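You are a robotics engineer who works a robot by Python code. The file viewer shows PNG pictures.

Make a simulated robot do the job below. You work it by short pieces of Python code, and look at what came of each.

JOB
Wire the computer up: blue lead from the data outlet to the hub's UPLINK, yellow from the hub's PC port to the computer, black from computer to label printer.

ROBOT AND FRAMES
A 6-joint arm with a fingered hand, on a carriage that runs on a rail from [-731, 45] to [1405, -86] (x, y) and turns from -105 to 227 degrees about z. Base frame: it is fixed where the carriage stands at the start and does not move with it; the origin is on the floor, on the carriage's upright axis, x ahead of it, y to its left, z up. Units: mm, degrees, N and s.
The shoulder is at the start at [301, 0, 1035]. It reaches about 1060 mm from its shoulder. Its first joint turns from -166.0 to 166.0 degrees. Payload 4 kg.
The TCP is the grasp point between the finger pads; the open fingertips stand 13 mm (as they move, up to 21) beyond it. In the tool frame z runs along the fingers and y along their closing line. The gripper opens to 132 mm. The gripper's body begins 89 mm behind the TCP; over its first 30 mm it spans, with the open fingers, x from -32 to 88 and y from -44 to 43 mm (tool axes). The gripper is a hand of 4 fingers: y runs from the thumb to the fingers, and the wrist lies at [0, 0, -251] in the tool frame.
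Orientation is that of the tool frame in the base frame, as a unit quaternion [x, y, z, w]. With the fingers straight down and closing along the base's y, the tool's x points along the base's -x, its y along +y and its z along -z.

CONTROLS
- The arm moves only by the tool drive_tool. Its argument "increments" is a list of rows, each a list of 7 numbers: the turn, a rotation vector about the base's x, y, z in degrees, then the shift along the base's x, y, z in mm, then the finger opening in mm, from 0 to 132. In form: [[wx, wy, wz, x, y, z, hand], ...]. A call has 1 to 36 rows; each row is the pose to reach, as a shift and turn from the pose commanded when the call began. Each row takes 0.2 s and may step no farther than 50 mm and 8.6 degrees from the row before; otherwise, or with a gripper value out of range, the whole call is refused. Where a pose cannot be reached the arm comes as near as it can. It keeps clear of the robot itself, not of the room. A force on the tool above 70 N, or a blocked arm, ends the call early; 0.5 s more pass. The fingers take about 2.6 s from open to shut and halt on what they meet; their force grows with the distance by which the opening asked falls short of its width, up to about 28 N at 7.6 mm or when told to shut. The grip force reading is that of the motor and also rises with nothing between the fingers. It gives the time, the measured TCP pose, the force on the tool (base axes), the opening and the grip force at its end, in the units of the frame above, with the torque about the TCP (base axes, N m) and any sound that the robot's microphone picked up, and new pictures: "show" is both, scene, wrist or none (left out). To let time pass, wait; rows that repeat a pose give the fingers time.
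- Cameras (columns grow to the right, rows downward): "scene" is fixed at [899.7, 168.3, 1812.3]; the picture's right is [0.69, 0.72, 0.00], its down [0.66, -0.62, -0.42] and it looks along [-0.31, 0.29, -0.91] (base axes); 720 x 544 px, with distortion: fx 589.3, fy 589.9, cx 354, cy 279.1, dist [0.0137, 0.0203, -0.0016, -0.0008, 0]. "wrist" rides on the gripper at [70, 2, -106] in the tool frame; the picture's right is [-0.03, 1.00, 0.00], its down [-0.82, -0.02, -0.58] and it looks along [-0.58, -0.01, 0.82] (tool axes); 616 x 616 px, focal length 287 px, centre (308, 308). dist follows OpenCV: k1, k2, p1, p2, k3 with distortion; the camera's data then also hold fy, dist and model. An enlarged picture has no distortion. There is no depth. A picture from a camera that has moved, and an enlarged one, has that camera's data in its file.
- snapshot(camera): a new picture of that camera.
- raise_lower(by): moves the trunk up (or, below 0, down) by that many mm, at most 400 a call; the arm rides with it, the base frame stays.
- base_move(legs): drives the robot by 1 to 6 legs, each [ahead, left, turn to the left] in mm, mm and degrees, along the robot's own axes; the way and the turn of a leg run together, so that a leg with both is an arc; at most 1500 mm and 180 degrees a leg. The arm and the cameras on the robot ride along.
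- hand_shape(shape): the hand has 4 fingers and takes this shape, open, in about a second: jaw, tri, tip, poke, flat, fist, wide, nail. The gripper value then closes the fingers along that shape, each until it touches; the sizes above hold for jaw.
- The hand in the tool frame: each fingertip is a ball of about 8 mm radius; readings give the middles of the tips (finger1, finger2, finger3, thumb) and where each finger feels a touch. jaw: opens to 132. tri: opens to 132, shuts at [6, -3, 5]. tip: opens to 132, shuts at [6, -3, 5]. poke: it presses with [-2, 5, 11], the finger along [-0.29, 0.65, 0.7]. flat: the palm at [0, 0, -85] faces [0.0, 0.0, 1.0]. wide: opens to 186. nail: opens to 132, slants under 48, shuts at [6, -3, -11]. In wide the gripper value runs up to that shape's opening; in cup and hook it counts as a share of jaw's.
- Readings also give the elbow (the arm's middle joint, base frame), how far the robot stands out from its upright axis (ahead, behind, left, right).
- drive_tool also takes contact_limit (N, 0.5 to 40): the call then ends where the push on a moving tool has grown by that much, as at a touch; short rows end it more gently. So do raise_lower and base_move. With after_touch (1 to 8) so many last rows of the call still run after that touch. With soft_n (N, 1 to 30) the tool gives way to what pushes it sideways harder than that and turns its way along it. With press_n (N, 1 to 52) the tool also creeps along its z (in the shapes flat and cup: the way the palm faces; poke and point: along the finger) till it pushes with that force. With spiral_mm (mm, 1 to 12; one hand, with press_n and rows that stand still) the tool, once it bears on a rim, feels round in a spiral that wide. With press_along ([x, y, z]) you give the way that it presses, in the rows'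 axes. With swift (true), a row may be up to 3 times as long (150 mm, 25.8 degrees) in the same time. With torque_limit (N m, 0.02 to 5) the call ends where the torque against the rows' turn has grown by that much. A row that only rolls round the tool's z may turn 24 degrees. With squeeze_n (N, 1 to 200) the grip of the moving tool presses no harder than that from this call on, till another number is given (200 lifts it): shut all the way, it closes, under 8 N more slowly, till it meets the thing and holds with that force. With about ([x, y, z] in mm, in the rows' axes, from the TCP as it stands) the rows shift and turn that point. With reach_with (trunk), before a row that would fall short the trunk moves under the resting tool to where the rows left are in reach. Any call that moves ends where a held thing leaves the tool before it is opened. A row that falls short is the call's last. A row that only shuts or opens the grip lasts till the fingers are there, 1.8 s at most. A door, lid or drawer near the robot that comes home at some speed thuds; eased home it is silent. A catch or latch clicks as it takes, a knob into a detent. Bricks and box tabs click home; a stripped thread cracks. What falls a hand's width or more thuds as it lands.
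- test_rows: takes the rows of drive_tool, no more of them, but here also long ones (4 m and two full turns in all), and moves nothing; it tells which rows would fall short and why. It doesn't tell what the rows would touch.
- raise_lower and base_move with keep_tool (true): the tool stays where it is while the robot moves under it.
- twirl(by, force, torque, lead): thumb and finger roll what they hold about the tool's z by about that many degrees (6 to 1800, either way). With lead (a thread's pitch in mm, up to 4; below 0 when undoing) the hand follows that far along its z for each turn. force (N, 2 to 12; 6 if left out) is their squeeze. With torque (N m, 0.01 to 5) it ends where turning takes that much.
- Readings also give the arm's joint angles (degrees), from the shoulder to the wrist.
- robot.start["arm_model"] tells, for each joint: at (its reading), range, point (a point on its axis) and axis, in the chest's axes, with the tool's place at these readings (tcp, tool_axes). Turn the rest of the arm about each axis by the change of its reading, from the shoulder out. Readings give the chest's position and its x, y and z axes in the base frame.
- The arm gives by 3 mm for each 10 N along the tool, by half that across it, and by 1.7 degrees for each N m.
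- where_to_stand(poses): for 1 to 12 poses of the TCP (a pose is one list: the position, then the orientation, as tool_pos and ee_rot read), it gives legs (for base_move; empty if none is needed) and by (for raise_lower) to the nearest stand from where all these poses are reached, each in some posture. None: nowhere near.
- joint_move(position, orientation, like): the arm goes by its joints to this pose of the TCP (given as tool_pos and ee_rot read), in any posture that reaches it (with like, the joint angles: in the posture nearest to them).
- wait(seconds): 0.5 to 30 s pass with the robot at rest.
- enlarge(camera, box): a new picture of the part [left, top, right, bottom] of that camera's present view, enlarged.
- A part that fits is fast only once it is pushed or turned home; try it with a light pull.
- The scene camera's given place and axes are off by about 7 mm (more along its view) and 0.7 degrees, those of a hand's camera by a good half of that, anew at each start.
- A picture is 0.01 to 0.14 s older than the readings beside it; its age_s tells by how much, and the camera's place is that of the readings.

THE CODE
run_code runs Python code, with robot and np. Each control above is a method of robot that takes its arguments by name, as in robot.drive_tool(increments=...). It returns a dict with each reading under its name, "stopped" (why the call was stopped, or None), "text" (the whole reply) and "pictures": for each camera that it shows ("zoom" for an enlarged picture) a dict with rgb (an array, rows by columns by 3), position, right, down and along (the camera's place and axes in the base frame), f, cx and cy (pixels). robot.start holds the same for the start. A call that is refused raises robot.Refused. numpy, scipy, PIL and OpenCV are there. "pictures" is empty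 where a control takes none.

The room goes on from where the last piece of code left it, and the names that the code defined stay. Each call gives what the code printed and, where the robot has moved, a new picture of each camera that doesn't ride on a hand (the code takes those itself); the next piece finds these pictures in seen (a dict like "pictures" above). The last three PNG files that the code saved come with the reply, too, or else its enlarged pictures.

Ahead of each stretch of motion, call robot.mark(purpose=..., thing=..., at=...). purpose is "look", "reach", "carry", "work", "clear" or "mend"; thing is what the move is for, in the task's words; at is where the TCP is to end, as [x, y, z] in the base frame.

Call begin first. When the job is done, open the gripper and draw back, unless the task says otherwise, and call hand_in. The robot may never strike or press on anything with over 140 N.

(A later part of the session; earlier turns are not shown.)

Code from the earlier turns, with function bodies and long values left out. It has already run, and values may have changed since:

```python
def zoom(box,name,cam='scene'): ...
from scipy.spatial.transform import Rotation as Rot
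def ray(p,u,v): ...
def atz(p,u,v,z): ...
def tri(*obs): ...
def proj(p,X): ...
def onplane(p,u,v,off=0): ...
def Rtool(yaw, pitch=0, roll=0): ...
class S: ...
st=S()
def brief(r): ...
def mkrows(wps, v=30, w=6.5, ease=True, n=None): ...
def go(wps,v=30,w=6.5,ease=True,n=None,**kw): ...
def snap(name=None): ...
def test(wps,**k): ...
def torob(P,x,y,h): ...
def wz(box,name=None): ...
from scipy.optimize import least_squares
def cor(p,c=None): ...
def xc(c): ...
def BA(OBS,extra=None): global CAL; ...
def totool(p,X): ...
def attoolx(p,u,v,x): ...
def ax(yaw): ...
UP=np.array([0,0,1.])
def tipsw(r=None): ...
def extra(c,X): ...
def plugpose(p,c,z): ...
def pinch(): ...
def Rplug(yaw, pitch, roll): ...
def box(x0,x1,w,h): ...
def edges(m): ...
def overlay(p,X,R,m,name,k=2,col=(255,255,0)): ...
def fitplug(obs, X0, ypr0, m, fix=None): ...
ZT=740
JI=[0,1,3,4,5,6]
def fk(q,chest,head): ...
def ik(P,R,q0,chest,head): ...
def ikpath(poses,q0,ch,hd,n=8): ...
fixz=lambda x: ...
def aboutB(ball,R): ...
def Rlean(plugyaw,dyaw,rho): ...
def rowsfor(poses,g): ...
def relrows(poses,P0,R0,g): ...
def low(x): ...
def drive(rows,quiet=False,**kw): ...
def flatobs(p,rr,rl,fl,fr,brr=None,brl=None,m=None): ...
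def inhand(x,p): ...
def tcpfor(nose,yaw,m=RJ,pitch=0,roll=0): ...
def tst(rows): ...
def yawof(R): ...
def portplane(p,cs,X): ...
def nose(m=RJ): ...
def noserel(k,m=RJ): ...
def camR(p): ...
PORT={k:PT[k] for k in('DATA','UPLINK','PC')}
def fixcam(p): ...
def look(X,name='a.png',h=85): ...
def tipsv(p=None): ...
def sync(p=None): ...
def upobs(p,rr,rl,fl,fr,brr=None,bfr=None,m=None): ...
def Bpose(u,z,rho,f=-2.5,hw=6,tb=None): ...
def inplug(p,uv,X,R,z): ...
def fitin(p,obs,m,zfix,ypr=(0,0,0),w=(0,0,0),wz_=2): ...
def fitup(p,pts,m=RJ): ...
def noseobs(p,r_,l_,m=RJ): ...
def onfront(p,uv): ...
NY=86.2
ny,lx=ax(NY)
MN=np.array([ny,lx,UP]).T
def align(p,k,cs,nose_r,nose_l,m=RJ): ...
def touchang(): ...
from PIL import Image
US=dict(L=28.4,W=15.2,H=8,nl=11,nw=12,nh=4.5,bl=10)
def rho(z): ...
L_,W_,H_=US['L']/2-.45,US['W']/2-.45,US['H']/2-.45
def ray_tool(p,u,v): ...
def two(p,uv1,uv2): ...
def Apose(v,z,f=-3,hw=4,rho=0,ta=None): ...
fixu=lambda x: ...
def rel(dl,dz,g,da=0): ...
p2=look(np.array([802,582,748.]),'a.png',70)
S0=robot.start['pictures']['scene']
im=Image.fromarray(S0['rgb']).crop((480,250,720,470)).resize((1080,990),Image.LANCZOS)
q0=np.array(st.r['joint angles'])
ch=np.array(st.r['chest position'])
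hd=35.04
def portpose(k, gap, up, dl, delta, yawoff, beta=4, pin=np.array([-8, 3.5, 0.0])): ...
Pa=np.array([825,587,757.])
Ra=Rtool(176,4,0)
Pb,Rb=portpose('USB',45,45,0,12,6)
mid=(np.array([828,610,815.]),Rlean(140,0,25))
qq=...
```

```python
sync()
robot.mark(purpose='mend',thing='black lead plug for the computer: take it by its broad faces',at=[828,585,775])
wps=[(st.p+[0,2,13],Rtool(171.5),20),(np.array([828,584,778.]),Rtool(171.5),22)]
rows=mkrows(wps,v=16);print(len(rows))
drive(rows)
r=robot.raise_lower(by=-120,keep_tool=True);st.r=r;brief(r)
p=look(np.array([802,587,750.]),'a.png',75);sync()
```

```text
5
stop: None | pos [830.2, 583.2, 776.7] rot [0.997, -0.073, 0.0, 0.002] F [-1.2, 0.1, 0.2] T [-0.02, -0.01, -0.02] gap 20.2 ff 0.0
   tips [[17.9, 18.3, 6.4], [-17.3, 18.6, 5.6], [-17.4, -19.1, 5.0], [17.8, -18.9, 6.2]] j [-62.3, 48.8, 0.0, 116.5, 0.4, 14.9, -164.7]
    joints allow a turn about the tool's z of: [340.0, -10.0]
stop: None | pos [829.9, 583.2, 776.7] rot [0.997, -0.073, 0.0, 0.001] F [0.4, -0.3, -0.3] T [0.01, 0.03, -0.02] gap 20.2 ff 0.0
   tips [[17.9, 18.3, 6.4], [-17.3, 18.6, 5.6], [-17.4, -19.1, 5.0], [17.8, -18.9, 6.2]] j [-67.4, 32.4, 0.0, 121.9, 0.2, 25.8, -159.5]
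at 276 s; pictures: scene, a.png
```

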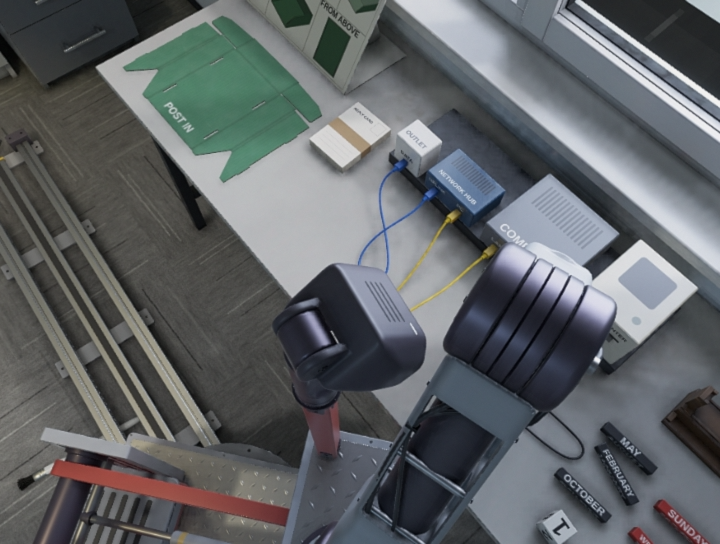

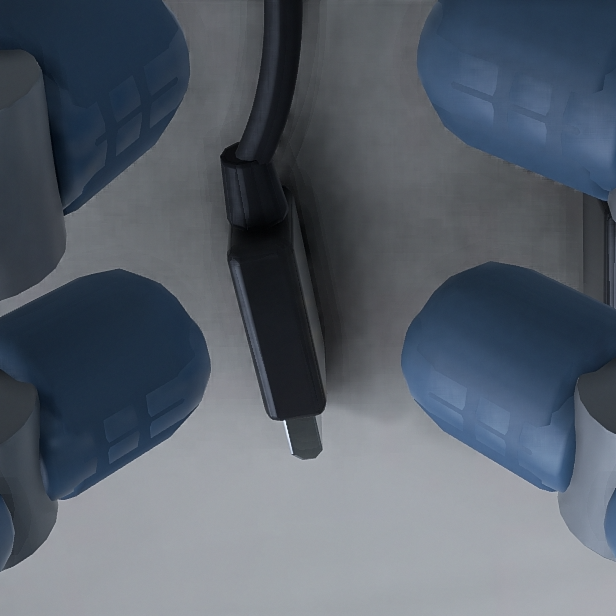

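```python
K2=fitplug(upobs(p,(230,256),(291,246),(324,412),(272,421),m=US)+[(p,(-L_,-W_,-H_),(290,190))],[800,588,747.6],[180,0,90],US,fixu)
overlay(p,K2[:3],Rplug(*K2[3:]),US,'a.png',k=1)
print(st.r['chest position'],st.r['chest axes'],st.r['robot x, y, heading'])
q0=np.array(st.r['joint angles']);ch=np.array(st.r['chest position']);ca=np.array(st.r['chest axes']);hd=np.degrees(np.arctan2(ca[0][1],ca[0][0]))
print(fk(q0,ch,hd)[0],st.p)
c=np.array([K2[0],K2[1],ZT]);yw=K2[3];a,l=ax(yw);M=np.array([a,l,UP]).T
Ra=Rtool(174,3,0);Pa=c-7.5*a+11.5*UP-Ra.apply([-18,0,5])
print(Pa,(Pa+Ra.apply([18,0,5])-c)@M)
qq=ikpath([(Pa,Ra),(Pa+[0,0,25],Ra),mid,(Pb,Rb),portpose('USB',0,0,0,7,6,3),portpose('PUSB',0,0,0,7,0,3)],q0,ch,hd)
```

```text
fit [801.5 591.  747.5 180.7   0.7  90.1] cost 1.9
[927.8, 132.9, 1013.2] [[0.8188, 0.5741, 0.0], [-0.5741, 0.8188, 0.0], [0.0, 0.0, 1.0]] [676.1, -42.1, 35.1]
[828.5 581.8 776.9] [829.5 583.6 776.4]
[827.2 589.2 755.6] [-43.2   4.2   9.6]
[ -65.9   35.3  121.4    7.5   22.6 -170. ] err 0.0 wrist [ 840.2  587.8 1006.6] j5 0.0 7.0 j7 -170.0 -160.0
[ -65.9   32.2  121.3    6.6   25.7 -169.1] err 0.0 wrist [ 840.2  587.8 1031.6] j5 7.0 7.0 j7 -170.0 -169.0
[ -58.2   39.1  103.4   20.    57.9 -150.5] err 0.0 wrist [ 896.3  691.4 1042.8] j5 7.0 20.0 j7 -169.0 -151.0
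[ -41.5   50.3  119.5   88.3   78.2 -170.5] err 0.0 wrist [1034.5  577.7  889.8] j5 20.0 88.0 j7 -171.0 -151.0
[ -41.9   61.2  107.1   88.3   83.2 -168.5] err 0.0 wrist [1042.4  626.3  822.7] j5 88.0 88.0 j7 -171.0 -169.0
[ -28.1   64.6   94.4   68.8   90.5 -160.6] err 0.0 wrist [1187.   643.5  822.7] j5 69.0 88.0 j7 -169.0 -161.0
at 276 s; pictures: a.png
```

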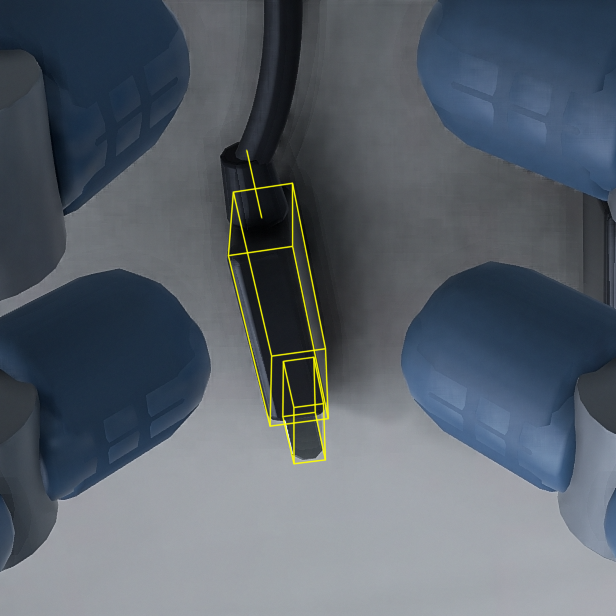

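```python
Ra=Rtool(172.5,2.5,0);Pa=c-7.5*a+11.3*UP-Ra.apply([-18,0,5])
wps=[(Pa+[0,0,9],Ra,17),(Pa,Ra,14)]
rows=mkrows(wps,v=8);rows+=[rows[-1][:6]+[g] for g in(10,6.5,3,3)]
print(len(rows),tst(rows))
robot.mark(purpose='reach',thing='black lead plug for the computer',at=[float(v) for v in Pa])
drive(rows);print(st.r.get('touch'))
p=look(c+8*UP,'a.png',85)
```

```text
8 every row is in reach
stop: None | pos [827.2, 589.9, 755.4] rot [0.998, -0.066, -0.019, -0.004] F [0.6, 1.6, -0.6] T [0.04, 0.01, -0.01] gap 8.6 ff 20.6
   tips [[18.3, 8.1, 3.1], [-18.6, 8.9, 2.8], [-18.0, -8.8, 4.0], [19.0, -7.2, 2.8]] j [-66.4, 35.1, 0.0, 121.7, 5.6, 22.2, -166.2]
    mean force: [-0.09, 0.03, -0.12]
    touch: [-, [-19.4, 5.2, 3.0], [-17.8, -3.6, 4.0], -]
    joints allow a turn about the tool's z of: [340.0, 0.0]
[None, [-19.4, 5.2, 3.0], [-17.8, -3.6, 4.0], None]
at 279 s; pictures: scene, a.png
```

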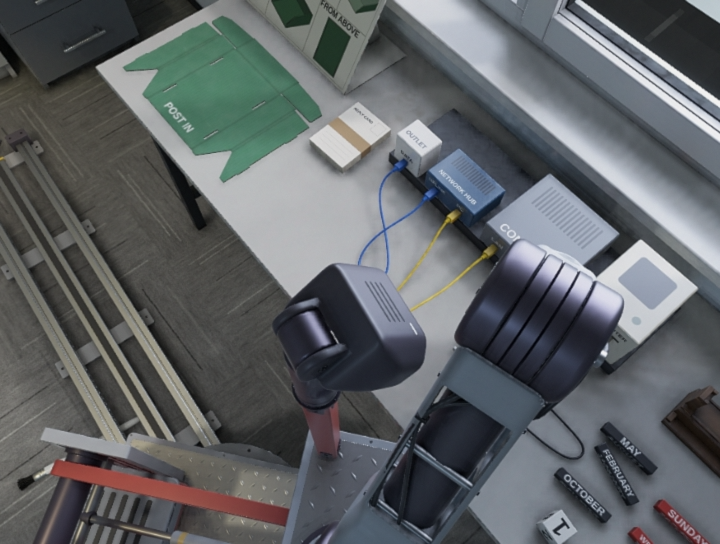

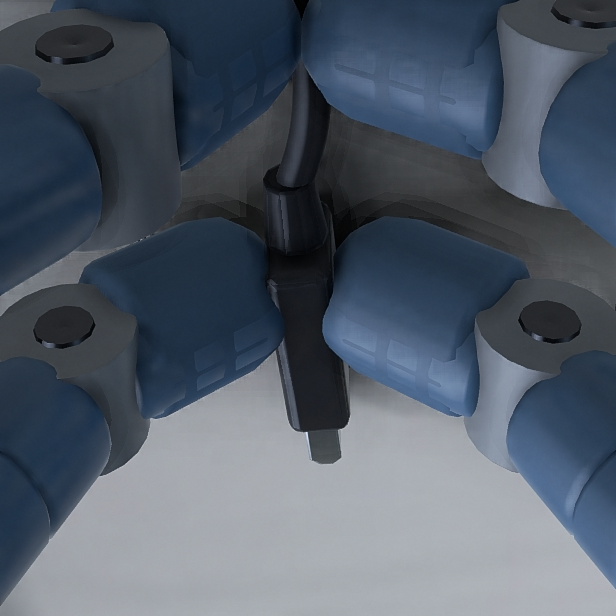

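```python
def nosetip(p,r_,l_):  # tip edge ends of the chamfered nose, seen on the upper narrow side
    return [(p,(US['L']/2+US['nl']-1.4,US['nw']/2,US['nh']/2),r_),(p,(US['L']/2+US['nl']-1.4,US['nw']/2,-US['nh']/2),l_)]
obs=upobs(p,(273,283),(331,280),(349,426),(293,431),m=US)+nosetip(p,(311,456),(342,455))
x=fitplug(obs,c+7.6*UP,[174,0,90],US,fixu)
overlay(p,x[:3],Rplug(*x[3:]),US,'a.png')
HP,HR=inhand(x,p);print(HP,(HR*Rplug(0,0,90).inv()*Rot.from_quat([0,1,0,0])).as_euler('ZYX',degrees=True))
print('pinch in plug',Rplug(*x[3:]).inv().apply(tipsv(p)[1:3]-x[:3]))
sync()
def at_port(k,gap,up,dl,delta,yawoff):
    return tcpfor(PORT[k]-gap*ny+up*UP+dl*lx,NY-yawoff,US,roll=180-delta)
Pb,Rb=at_port('USB',35,45,0,12,6)
wps=[(st.p+[0,0,22],Rtool(171,1,2),3),(np.array([822,625,815.]),Rlean(140,0,25),3),(Pb,Rb,3)]
rows=mkrows(wps,v=20,w=6.5);print(len(rows),tst(rows),Pb)
qq=ikpath([w[:2] for w in wps]+[at_port('USB',0,0,0,7,6)],st.r['joint angles'],ch,hd)
```

```text
fit [800.  591.4 747.7 177.8  -1.4  90.3] cost 3.0
[-26.7   1.5   9. ] [-5.4  3.6 -0.8]
pinch in plug [[-7.7  5.6 -8.2]
 [-9.9  4.5  9.4]]
25 every row is in reach [796.  645.9 838.8]
[ -66.6   33.4  119.4    3.4   28.7 -162.4] err 0.0 wrist [ 832.6  597.3 1028.8] j5 3.0 6.0 j7 -166.0 -162.0
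[ -58.7   40.6  100.3   19.9   59.3 -149.5] err 0.0 wrist [ 890.3  706.4 1042.8] j5 3.0 20.0 j7 -162.0 -149.0
[ -41.8   50.2  117.9   87.7   77.5 -163.2] err 0.0 wrist [1034.5  588.6  894.3] j5 20.0 88.0 j7 -163.0 -149.0
[ -42.    60.4  108.    88.9   82.3 -163.5] err 0.0 wrist [1040.8  622.8  827.2] j5 88.0 89.0 j7 -164.0 -163.0
at 279 s; pictures: scene, a.png
```

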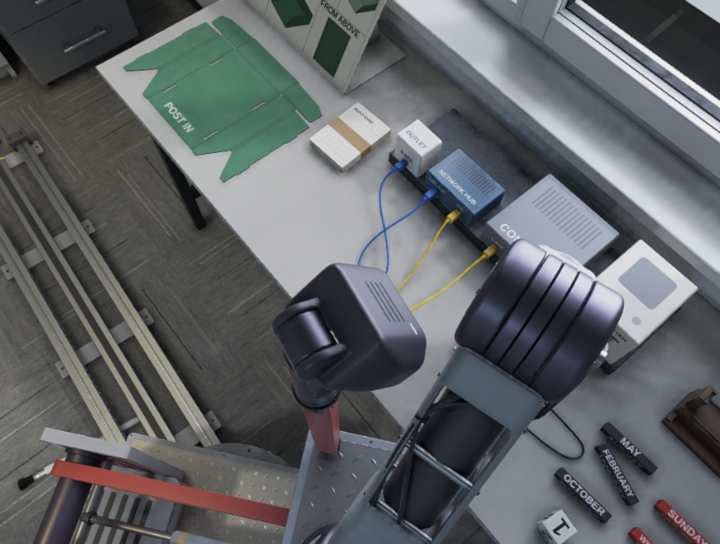

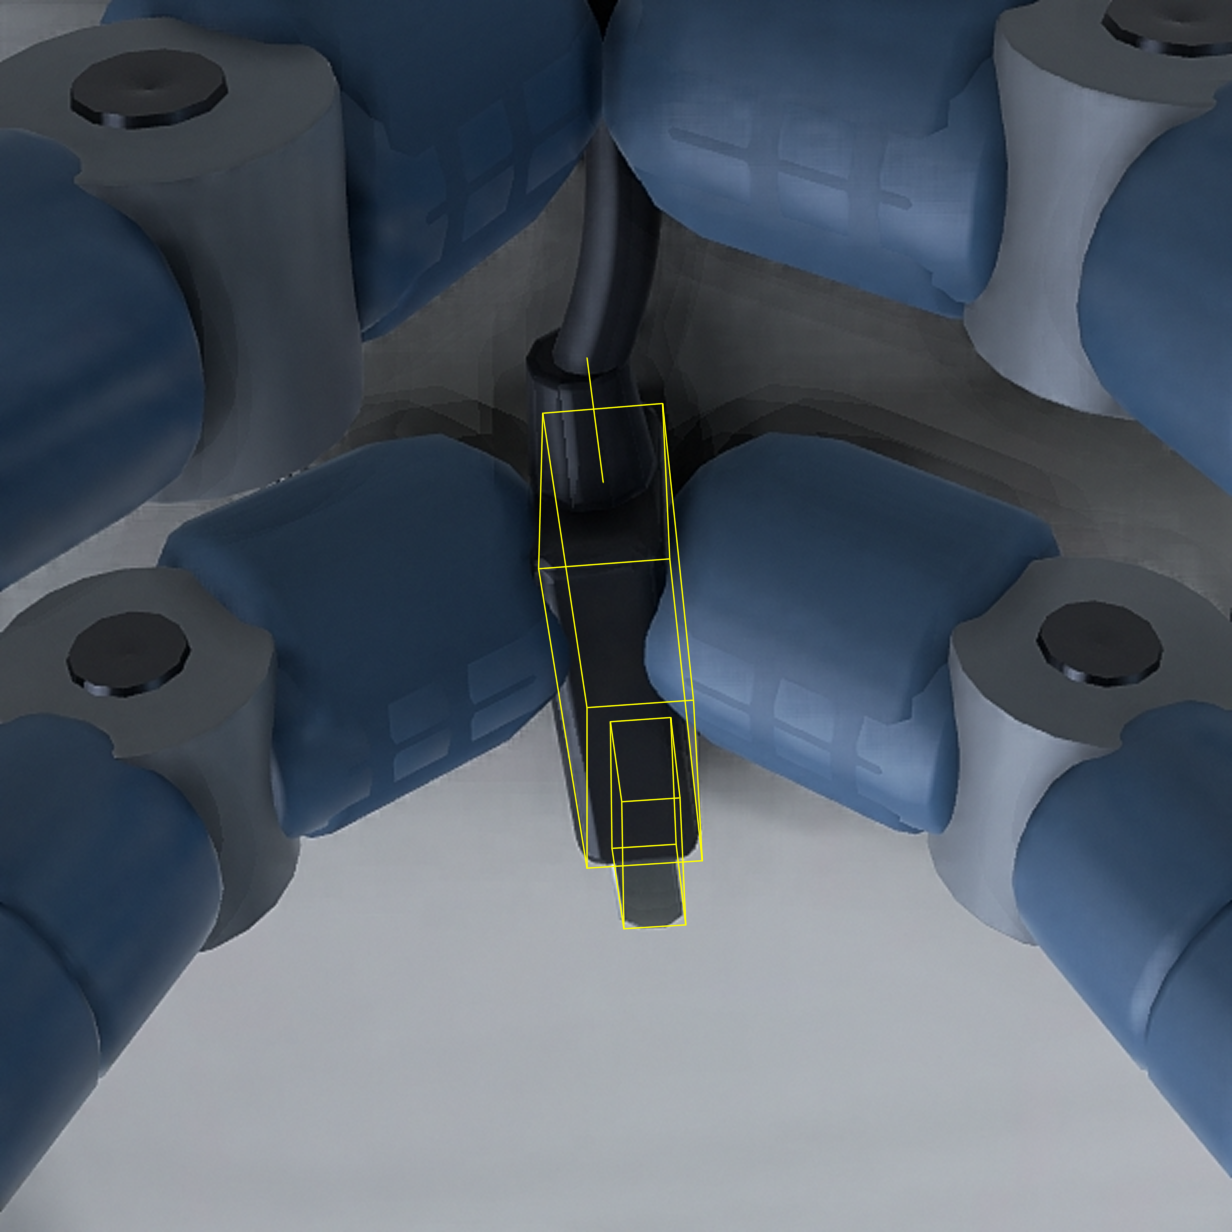

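```python
def handpts():
    S=[]
    for sx in(-18,18):
        for sy in(-1,1):
            for (y,z,r_) in[(9,4,8),(18,-6,10),(27,-16,11.3),(34,-31,11),(39.5,-46,11.5),(36,-70,12),(32,-95,12)]: S.append((sx,sy*y,z,r_))
    for z in(-100,-120):
        for sx in(-15,15):
            for sy in(-24,24): S.append((sx,sy,z,20))
    for z in(-140,-160,-180): S.append((0,0,z,42))
    for z in(-205,-230,-251): S.append((0,0,z,52))
    S.append((72,2,-108,18));return np.array(S,float)
HS=handpts()
def boxd(P,o,Mx,lo,hi):
    q_=(P-o)@Mx;return np.linalg.norm(np.maximum(np.maximum(np.array(lo)-q_,q_-np.array(hi)),0),axis=1)
OB={'printer':(PORT['PUSB'],MN,[0,-72,-51],[140,50,97]),'label':(PORT['PUSB'],MN,[-12,-48,40],[0,22,55]),'computer':(PORT['USB'],MN,[0,-45,-51],[160,140,55]),
    'blocks':(np.zeros(3),np.eye(3),[1052,490,740],[1170,642,762]),'stand':(np.zeros(3),np.eye(3),[1122,718,740],[1300,820,765]),'stand2':(np.zeros(3),np.eye(3),[1122,750,740],[1300,820,830])}
def clear(P,R):
    C=P+R.apply(HS[:,:3]);out={k:(boxd(C,*v)-HS[:,3]).min().round(0) for k,v in OB.items()};out['table']=(C[:,2]-HS[:,3]-ZT).min().round(0);return out
def clearrows(rows):
    res=[clear(st.p+r_[3:6],Rot.from_rotvec(r_[:3],degrees=True)*st.R) for r_ in np.array(rows)]
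    return {k:min(float(x[k]) for x in res) for k in res[0]}
print(MN)
wps=[(st.p+[0,0,22],Rtool(171,1,2),3),(np.array([820,605,812.]),Rlean(138,0,22),3),(Pb,Rb,3)]
rows=mkrows(wps,v=20,w=6.5);print(len(rows),tst(rows),clearrows(rows))
print(clear(*at_port('USB',0,0,0,7,6)),clear(*at_port('USB',-9,0,0,7,8)),clear(*at_port('USB',0,0,0,4,6)))
```

```text
[[ 0.1 -1.   0. ]
 [ 1.   0.1  0. ]
 [ 0.   0.   1. ]]
25 every row is in reach {'printer': 39.0, 'label': 42.0, 'computer': 56.0, 'blocks': 81.0, 'stand': 151.0, 'stand2': 135.0, 'table': 13.0}
{'printer': np.float64(30.0), 'label': np.float64(21.0), 'computer': np.float64(22.0), 'blocks': np.float64(14.0), 'stand': np.float64(88.0), 'stand2': np.float64(99.0), 'table': np.float64(7.0)} {'printer': np.float64(25.0), 'label': np.float64(17.0), 'computer': np.float64(13.0), 'blocks': np.float64(15.0), 'stand': np.float64(89.0), 'stand2': np.float64(100.0), 'table': np.float64(7.0)} {'printer': np.float64(31.0), 'label': np.float64(21.0), 'computer': np.float64(22.0), 'blocks': np.float64(1.0), 'stand': np.float64(82.0), 'stand2': np.float64(98.0), 'table': np.float64(4.0)}
at 279 s; pictures: scene
```

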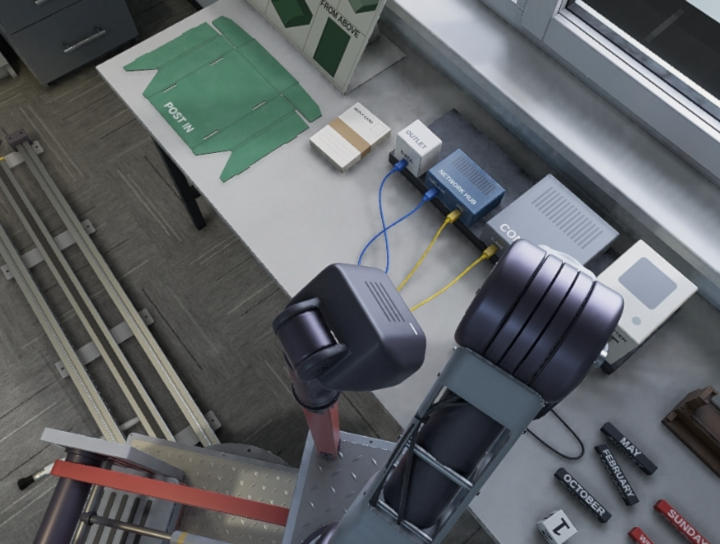

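```python
robot.mark(purpose='carry',thing='black lead plug to the computer USB port',at=[float(v) for v in at_port('USB',2,0,0,7,3)[0]])
drive(rows);print(st.r.get('touch'))
q=snap();Image.fromarray(q['rgb']).save('b.png')
p=look(st.p+st.R.apply(HP),'a.png',85)
zz=zoom([500,260,720,480],'c.png')
```

```text
stop: None | pos [795.7, 645.2, 837.9] rot [-0.455, 0.633, 0.478, -0.404] F [0.7, -0.1, -0.3] T [0.0, 0.01, -0.01] gap 7.8 ff 18.9
   tips [[18.3, 8.1, 3.1], [-18.6, 8.9, 2.8], [-18.0, -8.8, 4.0], [19.0, -7.2, 2.8]] j [-41.8, 50.1, 0.0, 118.7, 88.5, 77.5, -164.0]
    touch: [-, [-17.7, 3.8, 4.6], [-17.5, -3.6, 4.1], -]
    joints allow a turn about the tool's z of: [330.0, 0.0]
[None, [-17.7, 3.8, 4.6], [-17.5, -3.6, 4.1], None]
at 285 s; pictures: scene, b.png, a.png, c.png
```

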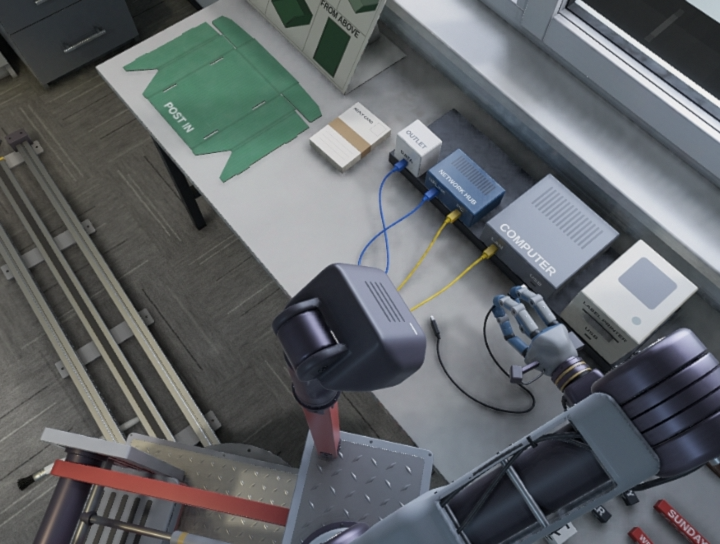

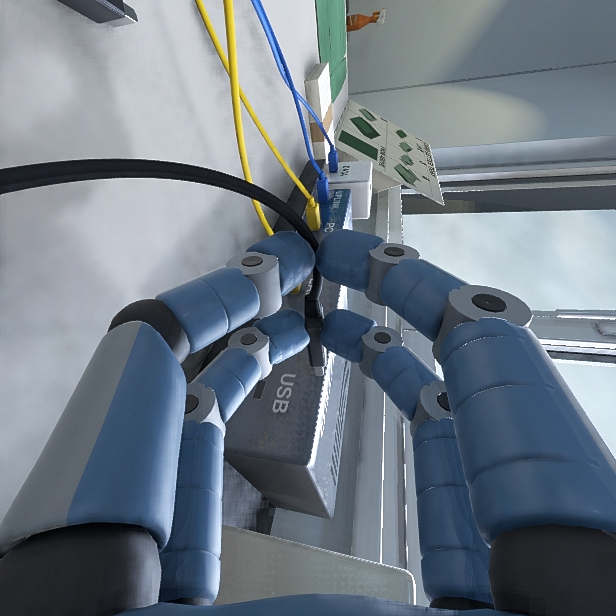

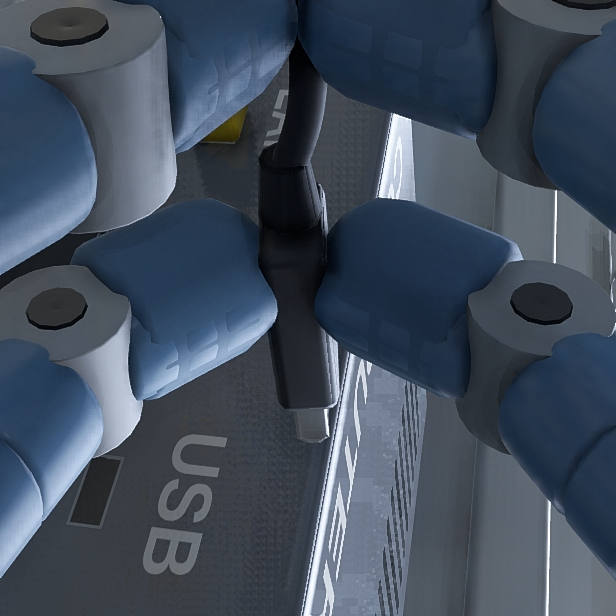

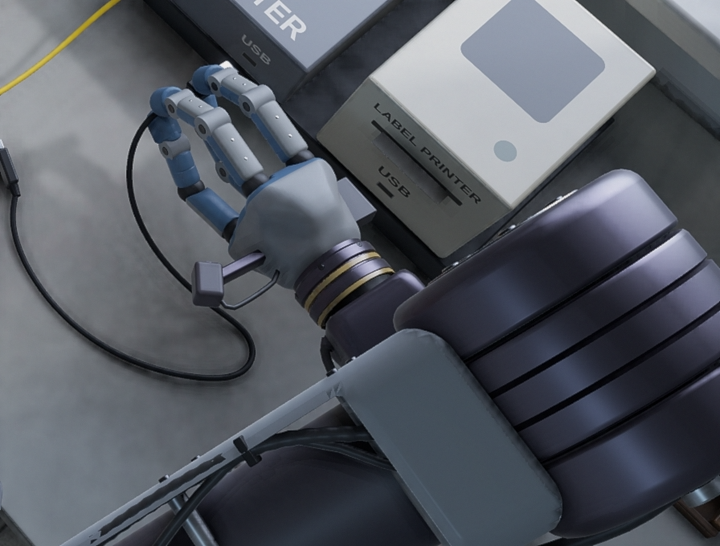

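```python
def scene_to_tool(z_,uv,yt):
    pc=cor(z_);d=np.array(pc['along'])+(uv[0]-pc['cx'])/pc['f']*np.array(pc['right'])+(uv[1]-pc['cy'])/pc['f']*np.array(pc['down'])
    o=p['tR'].inv().apply(np.array(pc['position'])-p['tp']);d=p['tR'].inv().apply(d);return o+d*(yt-o[1])/d[1]
for uv in[(345,180),(376,212),(335,186),(362,224),(305,310),(378,255),(327,330),(405,270),(222,68),(210,283)]:
    print(uv,scene_to_tool(zz,uv,0),scene_to_tool(zz,uv,15))
def fitheld(p,obs,wz_=2,wr=.5,wp=0):
    # plug pose in the tool frame, near the last one
    X0=p['tp']+p['tR'].apply(HP);R0=p['tR']*HR
    def f(x):
        X=p['tp']+p['tR'].apply(HP+x[:3]);R=R0*Rot.from_rotvec(x[3:],degrees=True);res=[]
        for _,P,uv in obs: res+=list((proj(cor(p),X+R.apply(P))-uv)/(p['f']/500))
        return res+[x[2]*wz_,x[3]*wr,x[5]*wp]
    o=least_squares(f,np.zeros(6));print('shift',o.x,'cost',round(o.cost,1))
    return HP+o.x[:3],HR*Rot.from_rotvec(o.x[3:],degrees=True)
obs=upobs(p,(264,261),(322,258),(338,404),(281,409),m=US)+nosetip(p,(298,435),(329,434))
hp,hr=fitheld(p,obs,wp=.3)
overlay(p,p['tp']+p['tR'].apply(hp),p['tR']*hr,US,'a.png')
Pc=portplane(p,[(93,455),(124,457),(101,528),(67,525)],PORT['USB']);print((Pc-PORT['USB'])@MN)
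```

```text
(345, 180) [ -54.7    0.  -106. ] [ -44.9   15.  -111.5]
(376, 212) [ -55.5    0.  -135.8] [ -45.7   15.  -140.8]
(335, 186) [ -45.6    0.  -106.4] [ -36.    15.  -111.9]
(362, 224) [ -41.1    0.  -138.4] [ -31.5   15.  -143.4]
(305, 310) [  34.     0.  -169.7] [  42.3   15.  -174.1]
(378, 255) [ -34.1    0.  -161.7] [ -24.6   15.  -166.3]
(327, 330) [  31.3    0.  -187.6] [  39.5   15.  -191.7]
(405, 270) [ -41.6    0.  -178.9] [ -32.    15.  -183.1]
(222, 68) [-42.7   0.   11.9] [-33.2  15.    4.3]
(210, 283) [  74.6    0.  -124.2] [  82.2   15.  -129.4]
shift [ 0.8 -0.5 -0.1 -0.2 -0.9 -0.3] cost 2.6
w 6.18 6.5 h 14.38 14.34 dz -6.17 -6.49 [799.3 731.7 789.8]
[[-0.   7.9 -4.5]
 [ 0.   8.2  1.7]
 [-0.  -6.1  1.8]
 [ 0.  -6.4 -4.7]]
at 285 s; pictures: a.png
```

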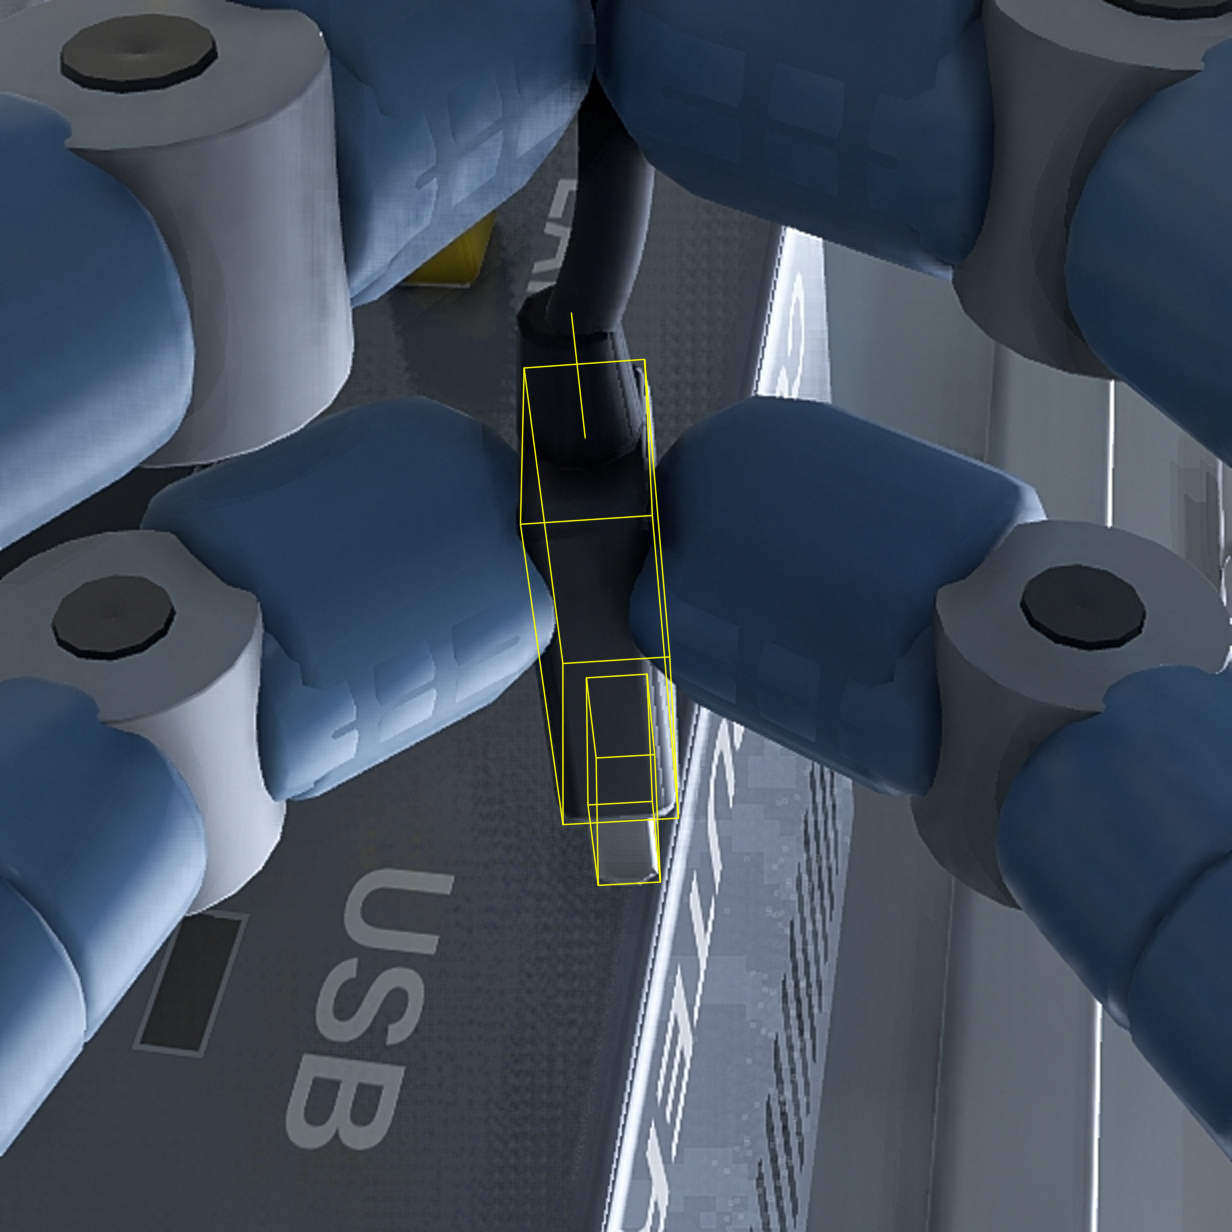

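```python
HP,HR=hp,hr;sync(p)
P1,R1=at_port('USB',14,9,0.5,8,4)
P2,R2=at_port('USB',5,-0.6,0.5,6.5,4)
print(clear(P2,R2))
rows=mkrows([(P1,R1,3),(P2,R2,3)],v=11,w=4);print(len(rows),tst(rows),clearrows(rows))
drive(rows);print(st.r.get('touch'))
p=look(PORT['USB']-10*ny,'a.png',55)
q=snap();Image.fromarray(q['rgb']).save('b.png');st.v=p
```

```text
{'printer': np.float64(31.0), 'label': np.float64(22.0), 'computer': np.float64(26.0), 'blocks': np.float64(10.0), 'stand': np.float64(82.0), 'stand2': np.float64(95.0), 'table': np.float64(6.0)}
7 every row is in reach {'printer': 31.0, 'label': 22.0, 'computer': 26.0, 'blocks': 10.0, 'stand': 82.0, 'stand2': 95.0, 'table': 6.0}
stop: None | pos [800.1, 676.1, 794.8] rot [-0.454, 0.597, 0.498, -0.435] F [-0.3, -0.2, -0.2] T [-0.01, -0.01, 0.03] gap 7.8 ff 18.3
   tips [[18.3, 8.1, 3.1], [-18.6, 8.9, 2.8], [-18.0, -8.8, 4.0], [19.0, -7.2, 2.8]] j [-41.7, 60.8, 0.0, 107.5, 86.9, 83.2, -164.3]
    touch: [-, [-19.2, 4.6, 3.5], [-18.1, -3.9, 3.7], -]
    joints allow a turn about the tool's z of: [330.0, 0.0]
[None, [-19.2, 4.6, 3.5], [-18.1, -3.9, 3.7], None]
at 286 s; pictures: scene, a.png, b.png
```

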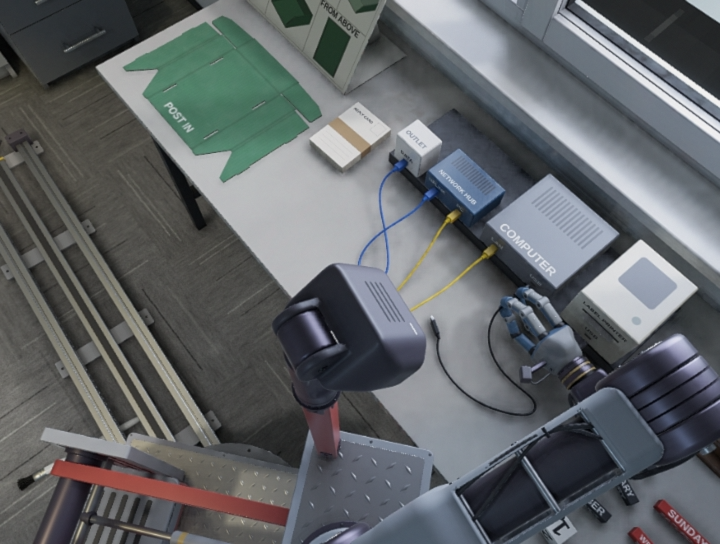

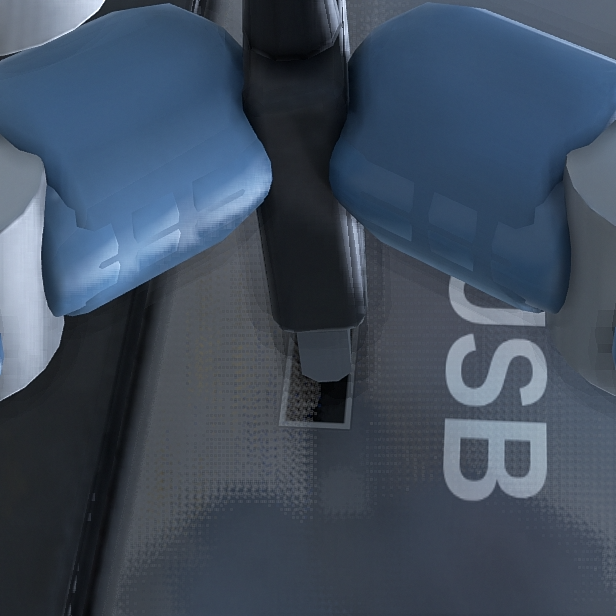

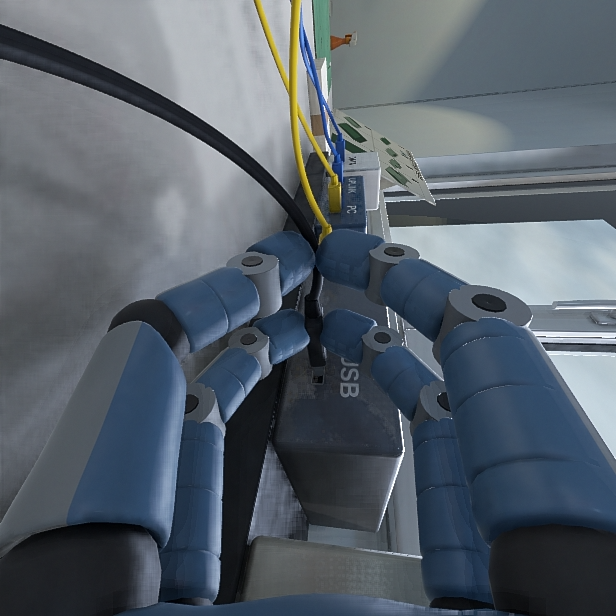

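```python
p=look(PORT['USB']-6*ny,'a.png',26)
im=Image.fromarray(p['rgb']).point(lambda v:min(255,int(255*(v/255)**0.7)));im.save('a.png')
```

```text
at 286 s; pictures: a.png
```

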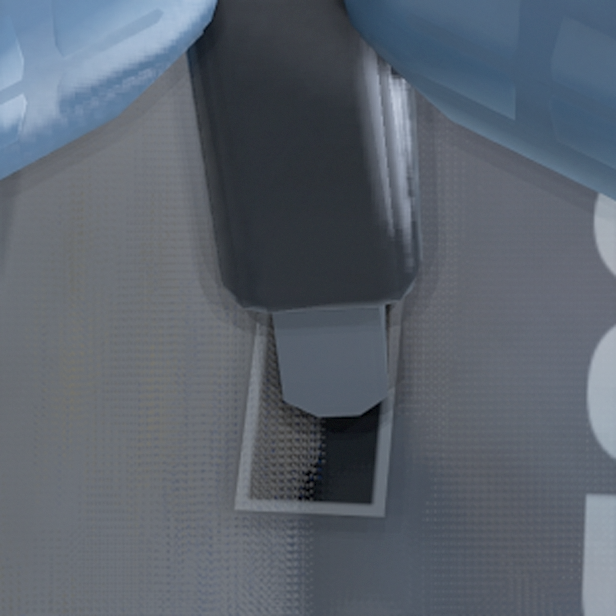

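```python
def alignU(p,k,in_b,in_t,n_b,n_t,nw=US['nw'],inner=13.2):
    X=p['tp']+p['tR'].apply(HP);Rp=p['tR']*HR;pc=cor(p)
    E=[]
    for q_ in(in_b,in_t):
        o,d=ray(pc,*q_);E.append(o+d*((PORT[k]-o)@ny)/(d@ny))
    pcn=(E[0]+E[1])/2+lx*inner/2
    n_=Rp.apply([0,1,0]);N=[]
    for q_ in(n_b,n_t):
        o,d=ray(pc,*q_);N.append(o+d*((X+n_*nw/2-o)@n_)/(d@n_))
    nc=(N[0]+N[1])/2-n_*nw/2
    print('port h',np.linalg.norm(E[0]-E[1]).round(2),'port-PORT',(pcn-PORT[k])@MN,'nose t',np.linalg.norm(N[0]-N[1]).round(2),'nose in plug',Rp.inv().apply(nc-X))
    print('near side: nose-port',((N[0]+N[1])/2-(E[0]+E[1])/2)@MN)
    d=(nc-pcn)@MN;print('nose shoulder centre - port (fwd,left,up)',d,'ypr',Rp.as_euler('ZYX',degrees=True));return d
d=alignU(p,'USB',(250,498),(374,503),(283,401),(387,401))
```

```text
port h 5.66 port-PORT [-0.   0.2  0.4] nose t 4.59 nose in plug [22.4 -0.   0.2]
near side: nose-port [-6.8  0.8  1.5]
nose shoulder centre - port (fwd,left,up) [-6.4  0.2  0.8] ypr [ 82.4  -0.1 173.3]
at 286 s; pictures: none, as the robot has not moved
```

```python
sync(p)
def nosepos(): return st.p+st.R.apply(HP)+(st.R*HR).apply([US['L']/2+US['nl'],0,0])
N0_=nosepos();print((N0_-PORT['USB'])@MN)
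T0=N0_-d[1]*lx-d[2]*UP
poses=[tcpfor(T0+s_*ny,yw_,US,roll=173.8) for s_,yw_ in[(1,83.2),(2.5,84),(4,84),(5.5,84),(7,84),(8.5,84),(10,84)]]
robot.mark(purpose='work',thing='black lead plug into the computer USB port',at=[float(v) for v in tcpfor(T0+14.5*ny,84,US,roll=173.8)[0]])
drive(rowsfor(poses,3),contact_limit=5);print(st.r.get('touch'))
p=look(PORT['USB']-6*ny,'a.png',40)
Image.fromarray(p['rgb']).point(lambda v:min(255,int(255*(v/255)**0.7))).save('a.png')
print((nosepos()-PORT['USB'])@MN)
```

```text
[-5.6  0.4  1.4]
stop: None | pos [802.2, 685.2, 791.7] rot [-0.46, 0.588, 0.493, -0.446] F [-0.5, -5.5, 0.2] T [-0.03, 0.0, 0.05] gap 7.8 ff 18.1
   tips [[18.3, 8.1, 3.1], [-18.6, 8.9, 2.8], [-18.0, -8.8, 4.0], [19.0, -7.2, 2.8]] j [-41.7, 62.0, 0.0, 104.1, 84.9, 84.4, -161.9]
    touch: [-, [-19.3, 3.6, 3.6], [-17.3, -4.6, 3.8], -]
    joints allow a turn about the tool's z of: [330.0, -10.0]
[None, [-19.3, 3.6, 3.6], [-17.3, -4.6, 3.8], None]
[4.4 0.2 0.6]
at 288 s; pictures: scene, a.png
```

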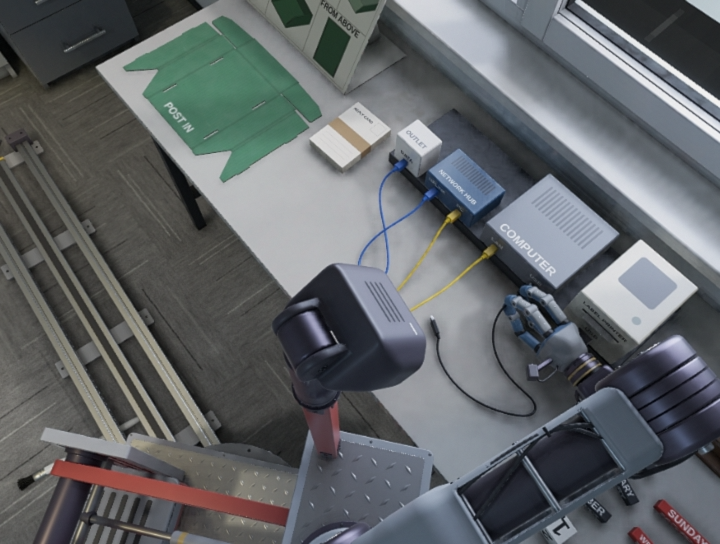

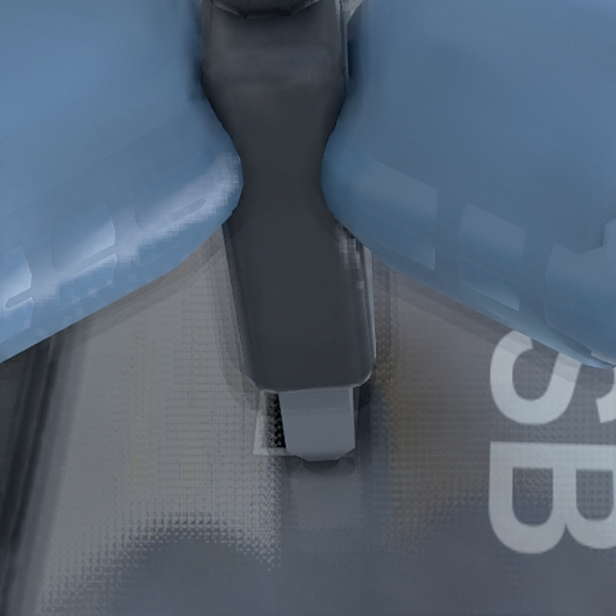

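```python
print(st.p,p['tp'])
obs=upobs(p,None,None,(371,383),(252,390),m=US)+nosetip(p,(287,451),(355,450))
X=p['tp']+p['tR'].apply(HP);Rp=p['tR']*HR
for _,P,uv in obs: print(proj(cor(p),X+Rp.apply(P)),uv)
o,dv=ray(cor(p),322,460);n_=Rp.apply([0,1,0]);tip=o+dv*((X+n_*6-o)@n_)/(dv@n_)
print('tip near corner - PORT',(tip-PORT['USB'])@MN,'in plug',Rp.inv().apply(tip-X))
for q_ in[(253,454),(263,447)]:
    o,dv=ray(cor(p),*q_);E=o+dv*((tip-o)@ny)/(dv@ny);print('port corner - tip',(E-tip)@MN)
```

```text
[802.  685.9 793.6] [802.1 684.8 792.3]
[365.7 381.1] (371, 383)
[256.8 387.4] (252, 390)
[286.4 449.3] (287, 451)
[352.7 445.7] (355, 450)
tip near corner - PORT [ 3.  -5.8 -0. ] in plug [23.2  6.  -0.1]
port corner - tip [-0.   0.3 -4.8]
port corner - tip [ 0.   0.9 -4.1]
at 288 s; pictures: none, as the robot has not moved
```

```python
def relp(f,lft,up,g=None): return [0,0,0]+list(f*ny+lft*lx+up*UP)+[st.g if g is None else g]
rows=[relp(-2.2,0.3,-0.2),relp(-3,1.5,-1.0),relp(-2,1.5,-1.0),relp(-0.7,1.5,-1.0),relp(0.6,1.5,-1.0),relp(2,1.5,-1.0)]
drive(rows);print(st.r.get('touch'))
p=look(PORT['USB']-4*ny,'a.png',40)
Image.fromarray(p['rgb']).point(lambda v:min(255,int(255*(v/255)**0.7))).save('a.png')
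print((nosepos()-PORT['USB'])@MN)
```

```text
stop: None | pos [801.0, 686.8, 791.8] rot [-0.46, 0.588, 0.493, -0.446] F [-0.2, -7.1, 0.7] T [0.03, 0.02, 0.03] gap 7.8 ff 17.9
   tips [[18.3, 8.1, 3.1], [-18.6, 8.9, 2.8], [-18.0, -8.8, 4.0], [19.0, -7.2, 2.8]] j [-41.9, 62.1, 0.0, 103.7, 85.1, 84.4, -161.7]
    touch: [-, [-19.5, 4.3, 3.5], [-17.8, -4.2, 4.0], -]
    joints allow a turn about the tool's z of: [330.0, -10.0]
[None, [-19.5, 4.3, 3.5], [-17.8, -4.2, 4.0], None]
[ 6.4  1.7 -0.4]
at 290 s; pictures: scene, a.png
```

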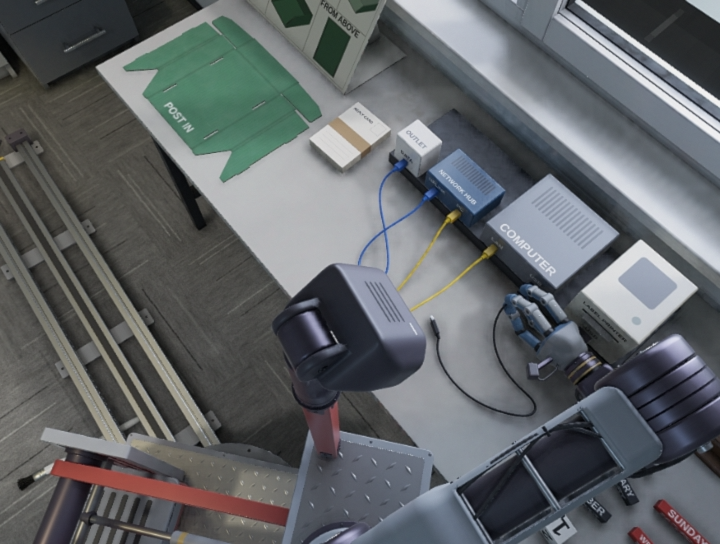

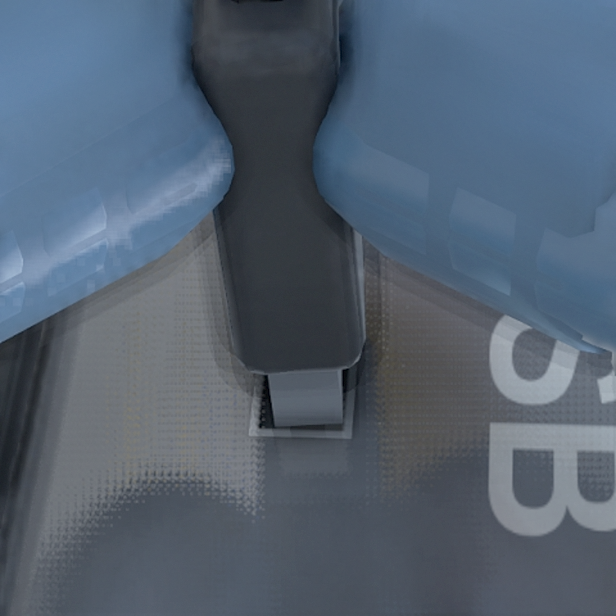

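```python
N0_=nosepos()
poses=[tcpfor(N0_+s_*ny,yw_,US,roll=r_) for s_,yw_,r_ in[(1,84.5,174.4),(2.2,85,174.8),(3.6,85.3,175),(5,85.5,175),(6.5,85.5,175),(8,85.5,175),(9.3,85.5,175)]]
print(clear(*poses[-1]))
r=drive(rowsfor(poses,3),contact_limit=9);print(st.r.get('touch'),[t for t in r['text'].split('\n') if 'heard' in t])
p=look(PORT['USB']-4*ny,'a.png',40)
Image.fromarray(p['rgb']).point(lambda v:min(255,int(255*(v/255)**0.7))).save('a.png')
print((nosepos()-PORT['USB'])@MN)
```

```text
{'printer': np.float64(-1.0), 'label': np.float64(-4.0), 'computer': np.float64(4.0), 'blocks': np.float64(6.0), 'stand': np.float64(54.0), 'stand2': np.float64(63.0), 'table': np.float64(5.0)}
stop: None | pos [803.0, 694.8, 791.4] rot [-0.462, 0.577, 0.492, -0.459] F [-0.6, -11.3, 0.5] T [0.04, -0.01, 0.08] gap 7.7 ff 18.3
   tips [[18.3, 8.1, 3.1], [-18.6, 8.9, 2.8], [-18.0, -8.8, 4.0], [19.0, -7.2, 2.8]] j [-41.9, 63.6, 0.0, 100.7, 84.0, 86.2, -160.0]
    touch: [-, [-18.7, 3.8, 3.6], [-17.7, -4.7, 3.7], -]
    joints allow a turn about the tool's z of: [330.0, -10.0]
    heard: snap
[None, [-18.7, 3.8, 3.6], [-17.7, -4.7, 3.7], None] ['heard: snap']
[15.7  1.7 -0.4]
at 292 s; pictures: scene, a.png
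```

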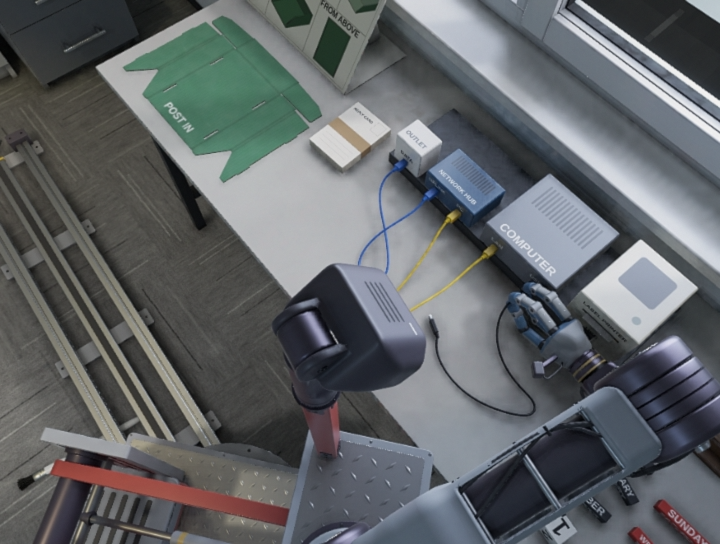

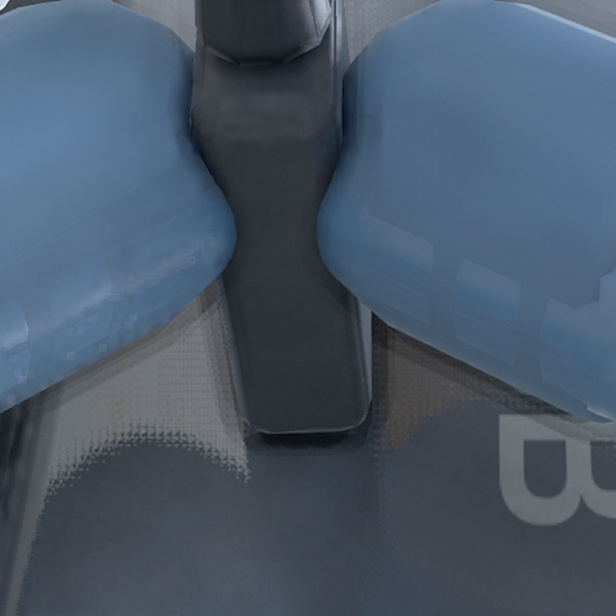

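```python
y0=np.array(st.r['tool_pos'])
r=drive([relp(0.7,0,0),relp(1.4,0,0),relp(1.4,0,0)],contact_limit=5)
print((np.array(st.r['tool_pos'])-y0)@MN)
p=look(PORT['USB']-4*ny,'a.png',40)
Image.fromarray(p['rgb']).point(lambda v:min(255,int(255*(v/255)**0.7))).save('a.png')
zz=zoom([400,270,580,450],'b.png')
```

```text
stop: None | pos [802.9, 695.2, 791.4] rot [-0.462, 0.577, 0.492, -0.461] F [-0.2, -16.7, 0.9] T [0.03, 0.0, 0.09] gap 7.7 ff 17.8
   tips [[18.3, 8.1, 3.1], [-18.6, 8.9, 2.8], [-18.0, -8.8, 4.0], [19.0, -7.2, 2.8]] j [-41.9, 63.7, 0.0, 100.5, 83.9, 86.2, -159.8]
    touch: [-, [-19.1, 3.8, 4.2], [-18.6, -3.7, 3.9], -]
    joints allow a turn about the tool's z of: [330.0, -10.0]
[0.4 0.1 0. ]
at 292 s; pictures: scene, a.png, b.png
```

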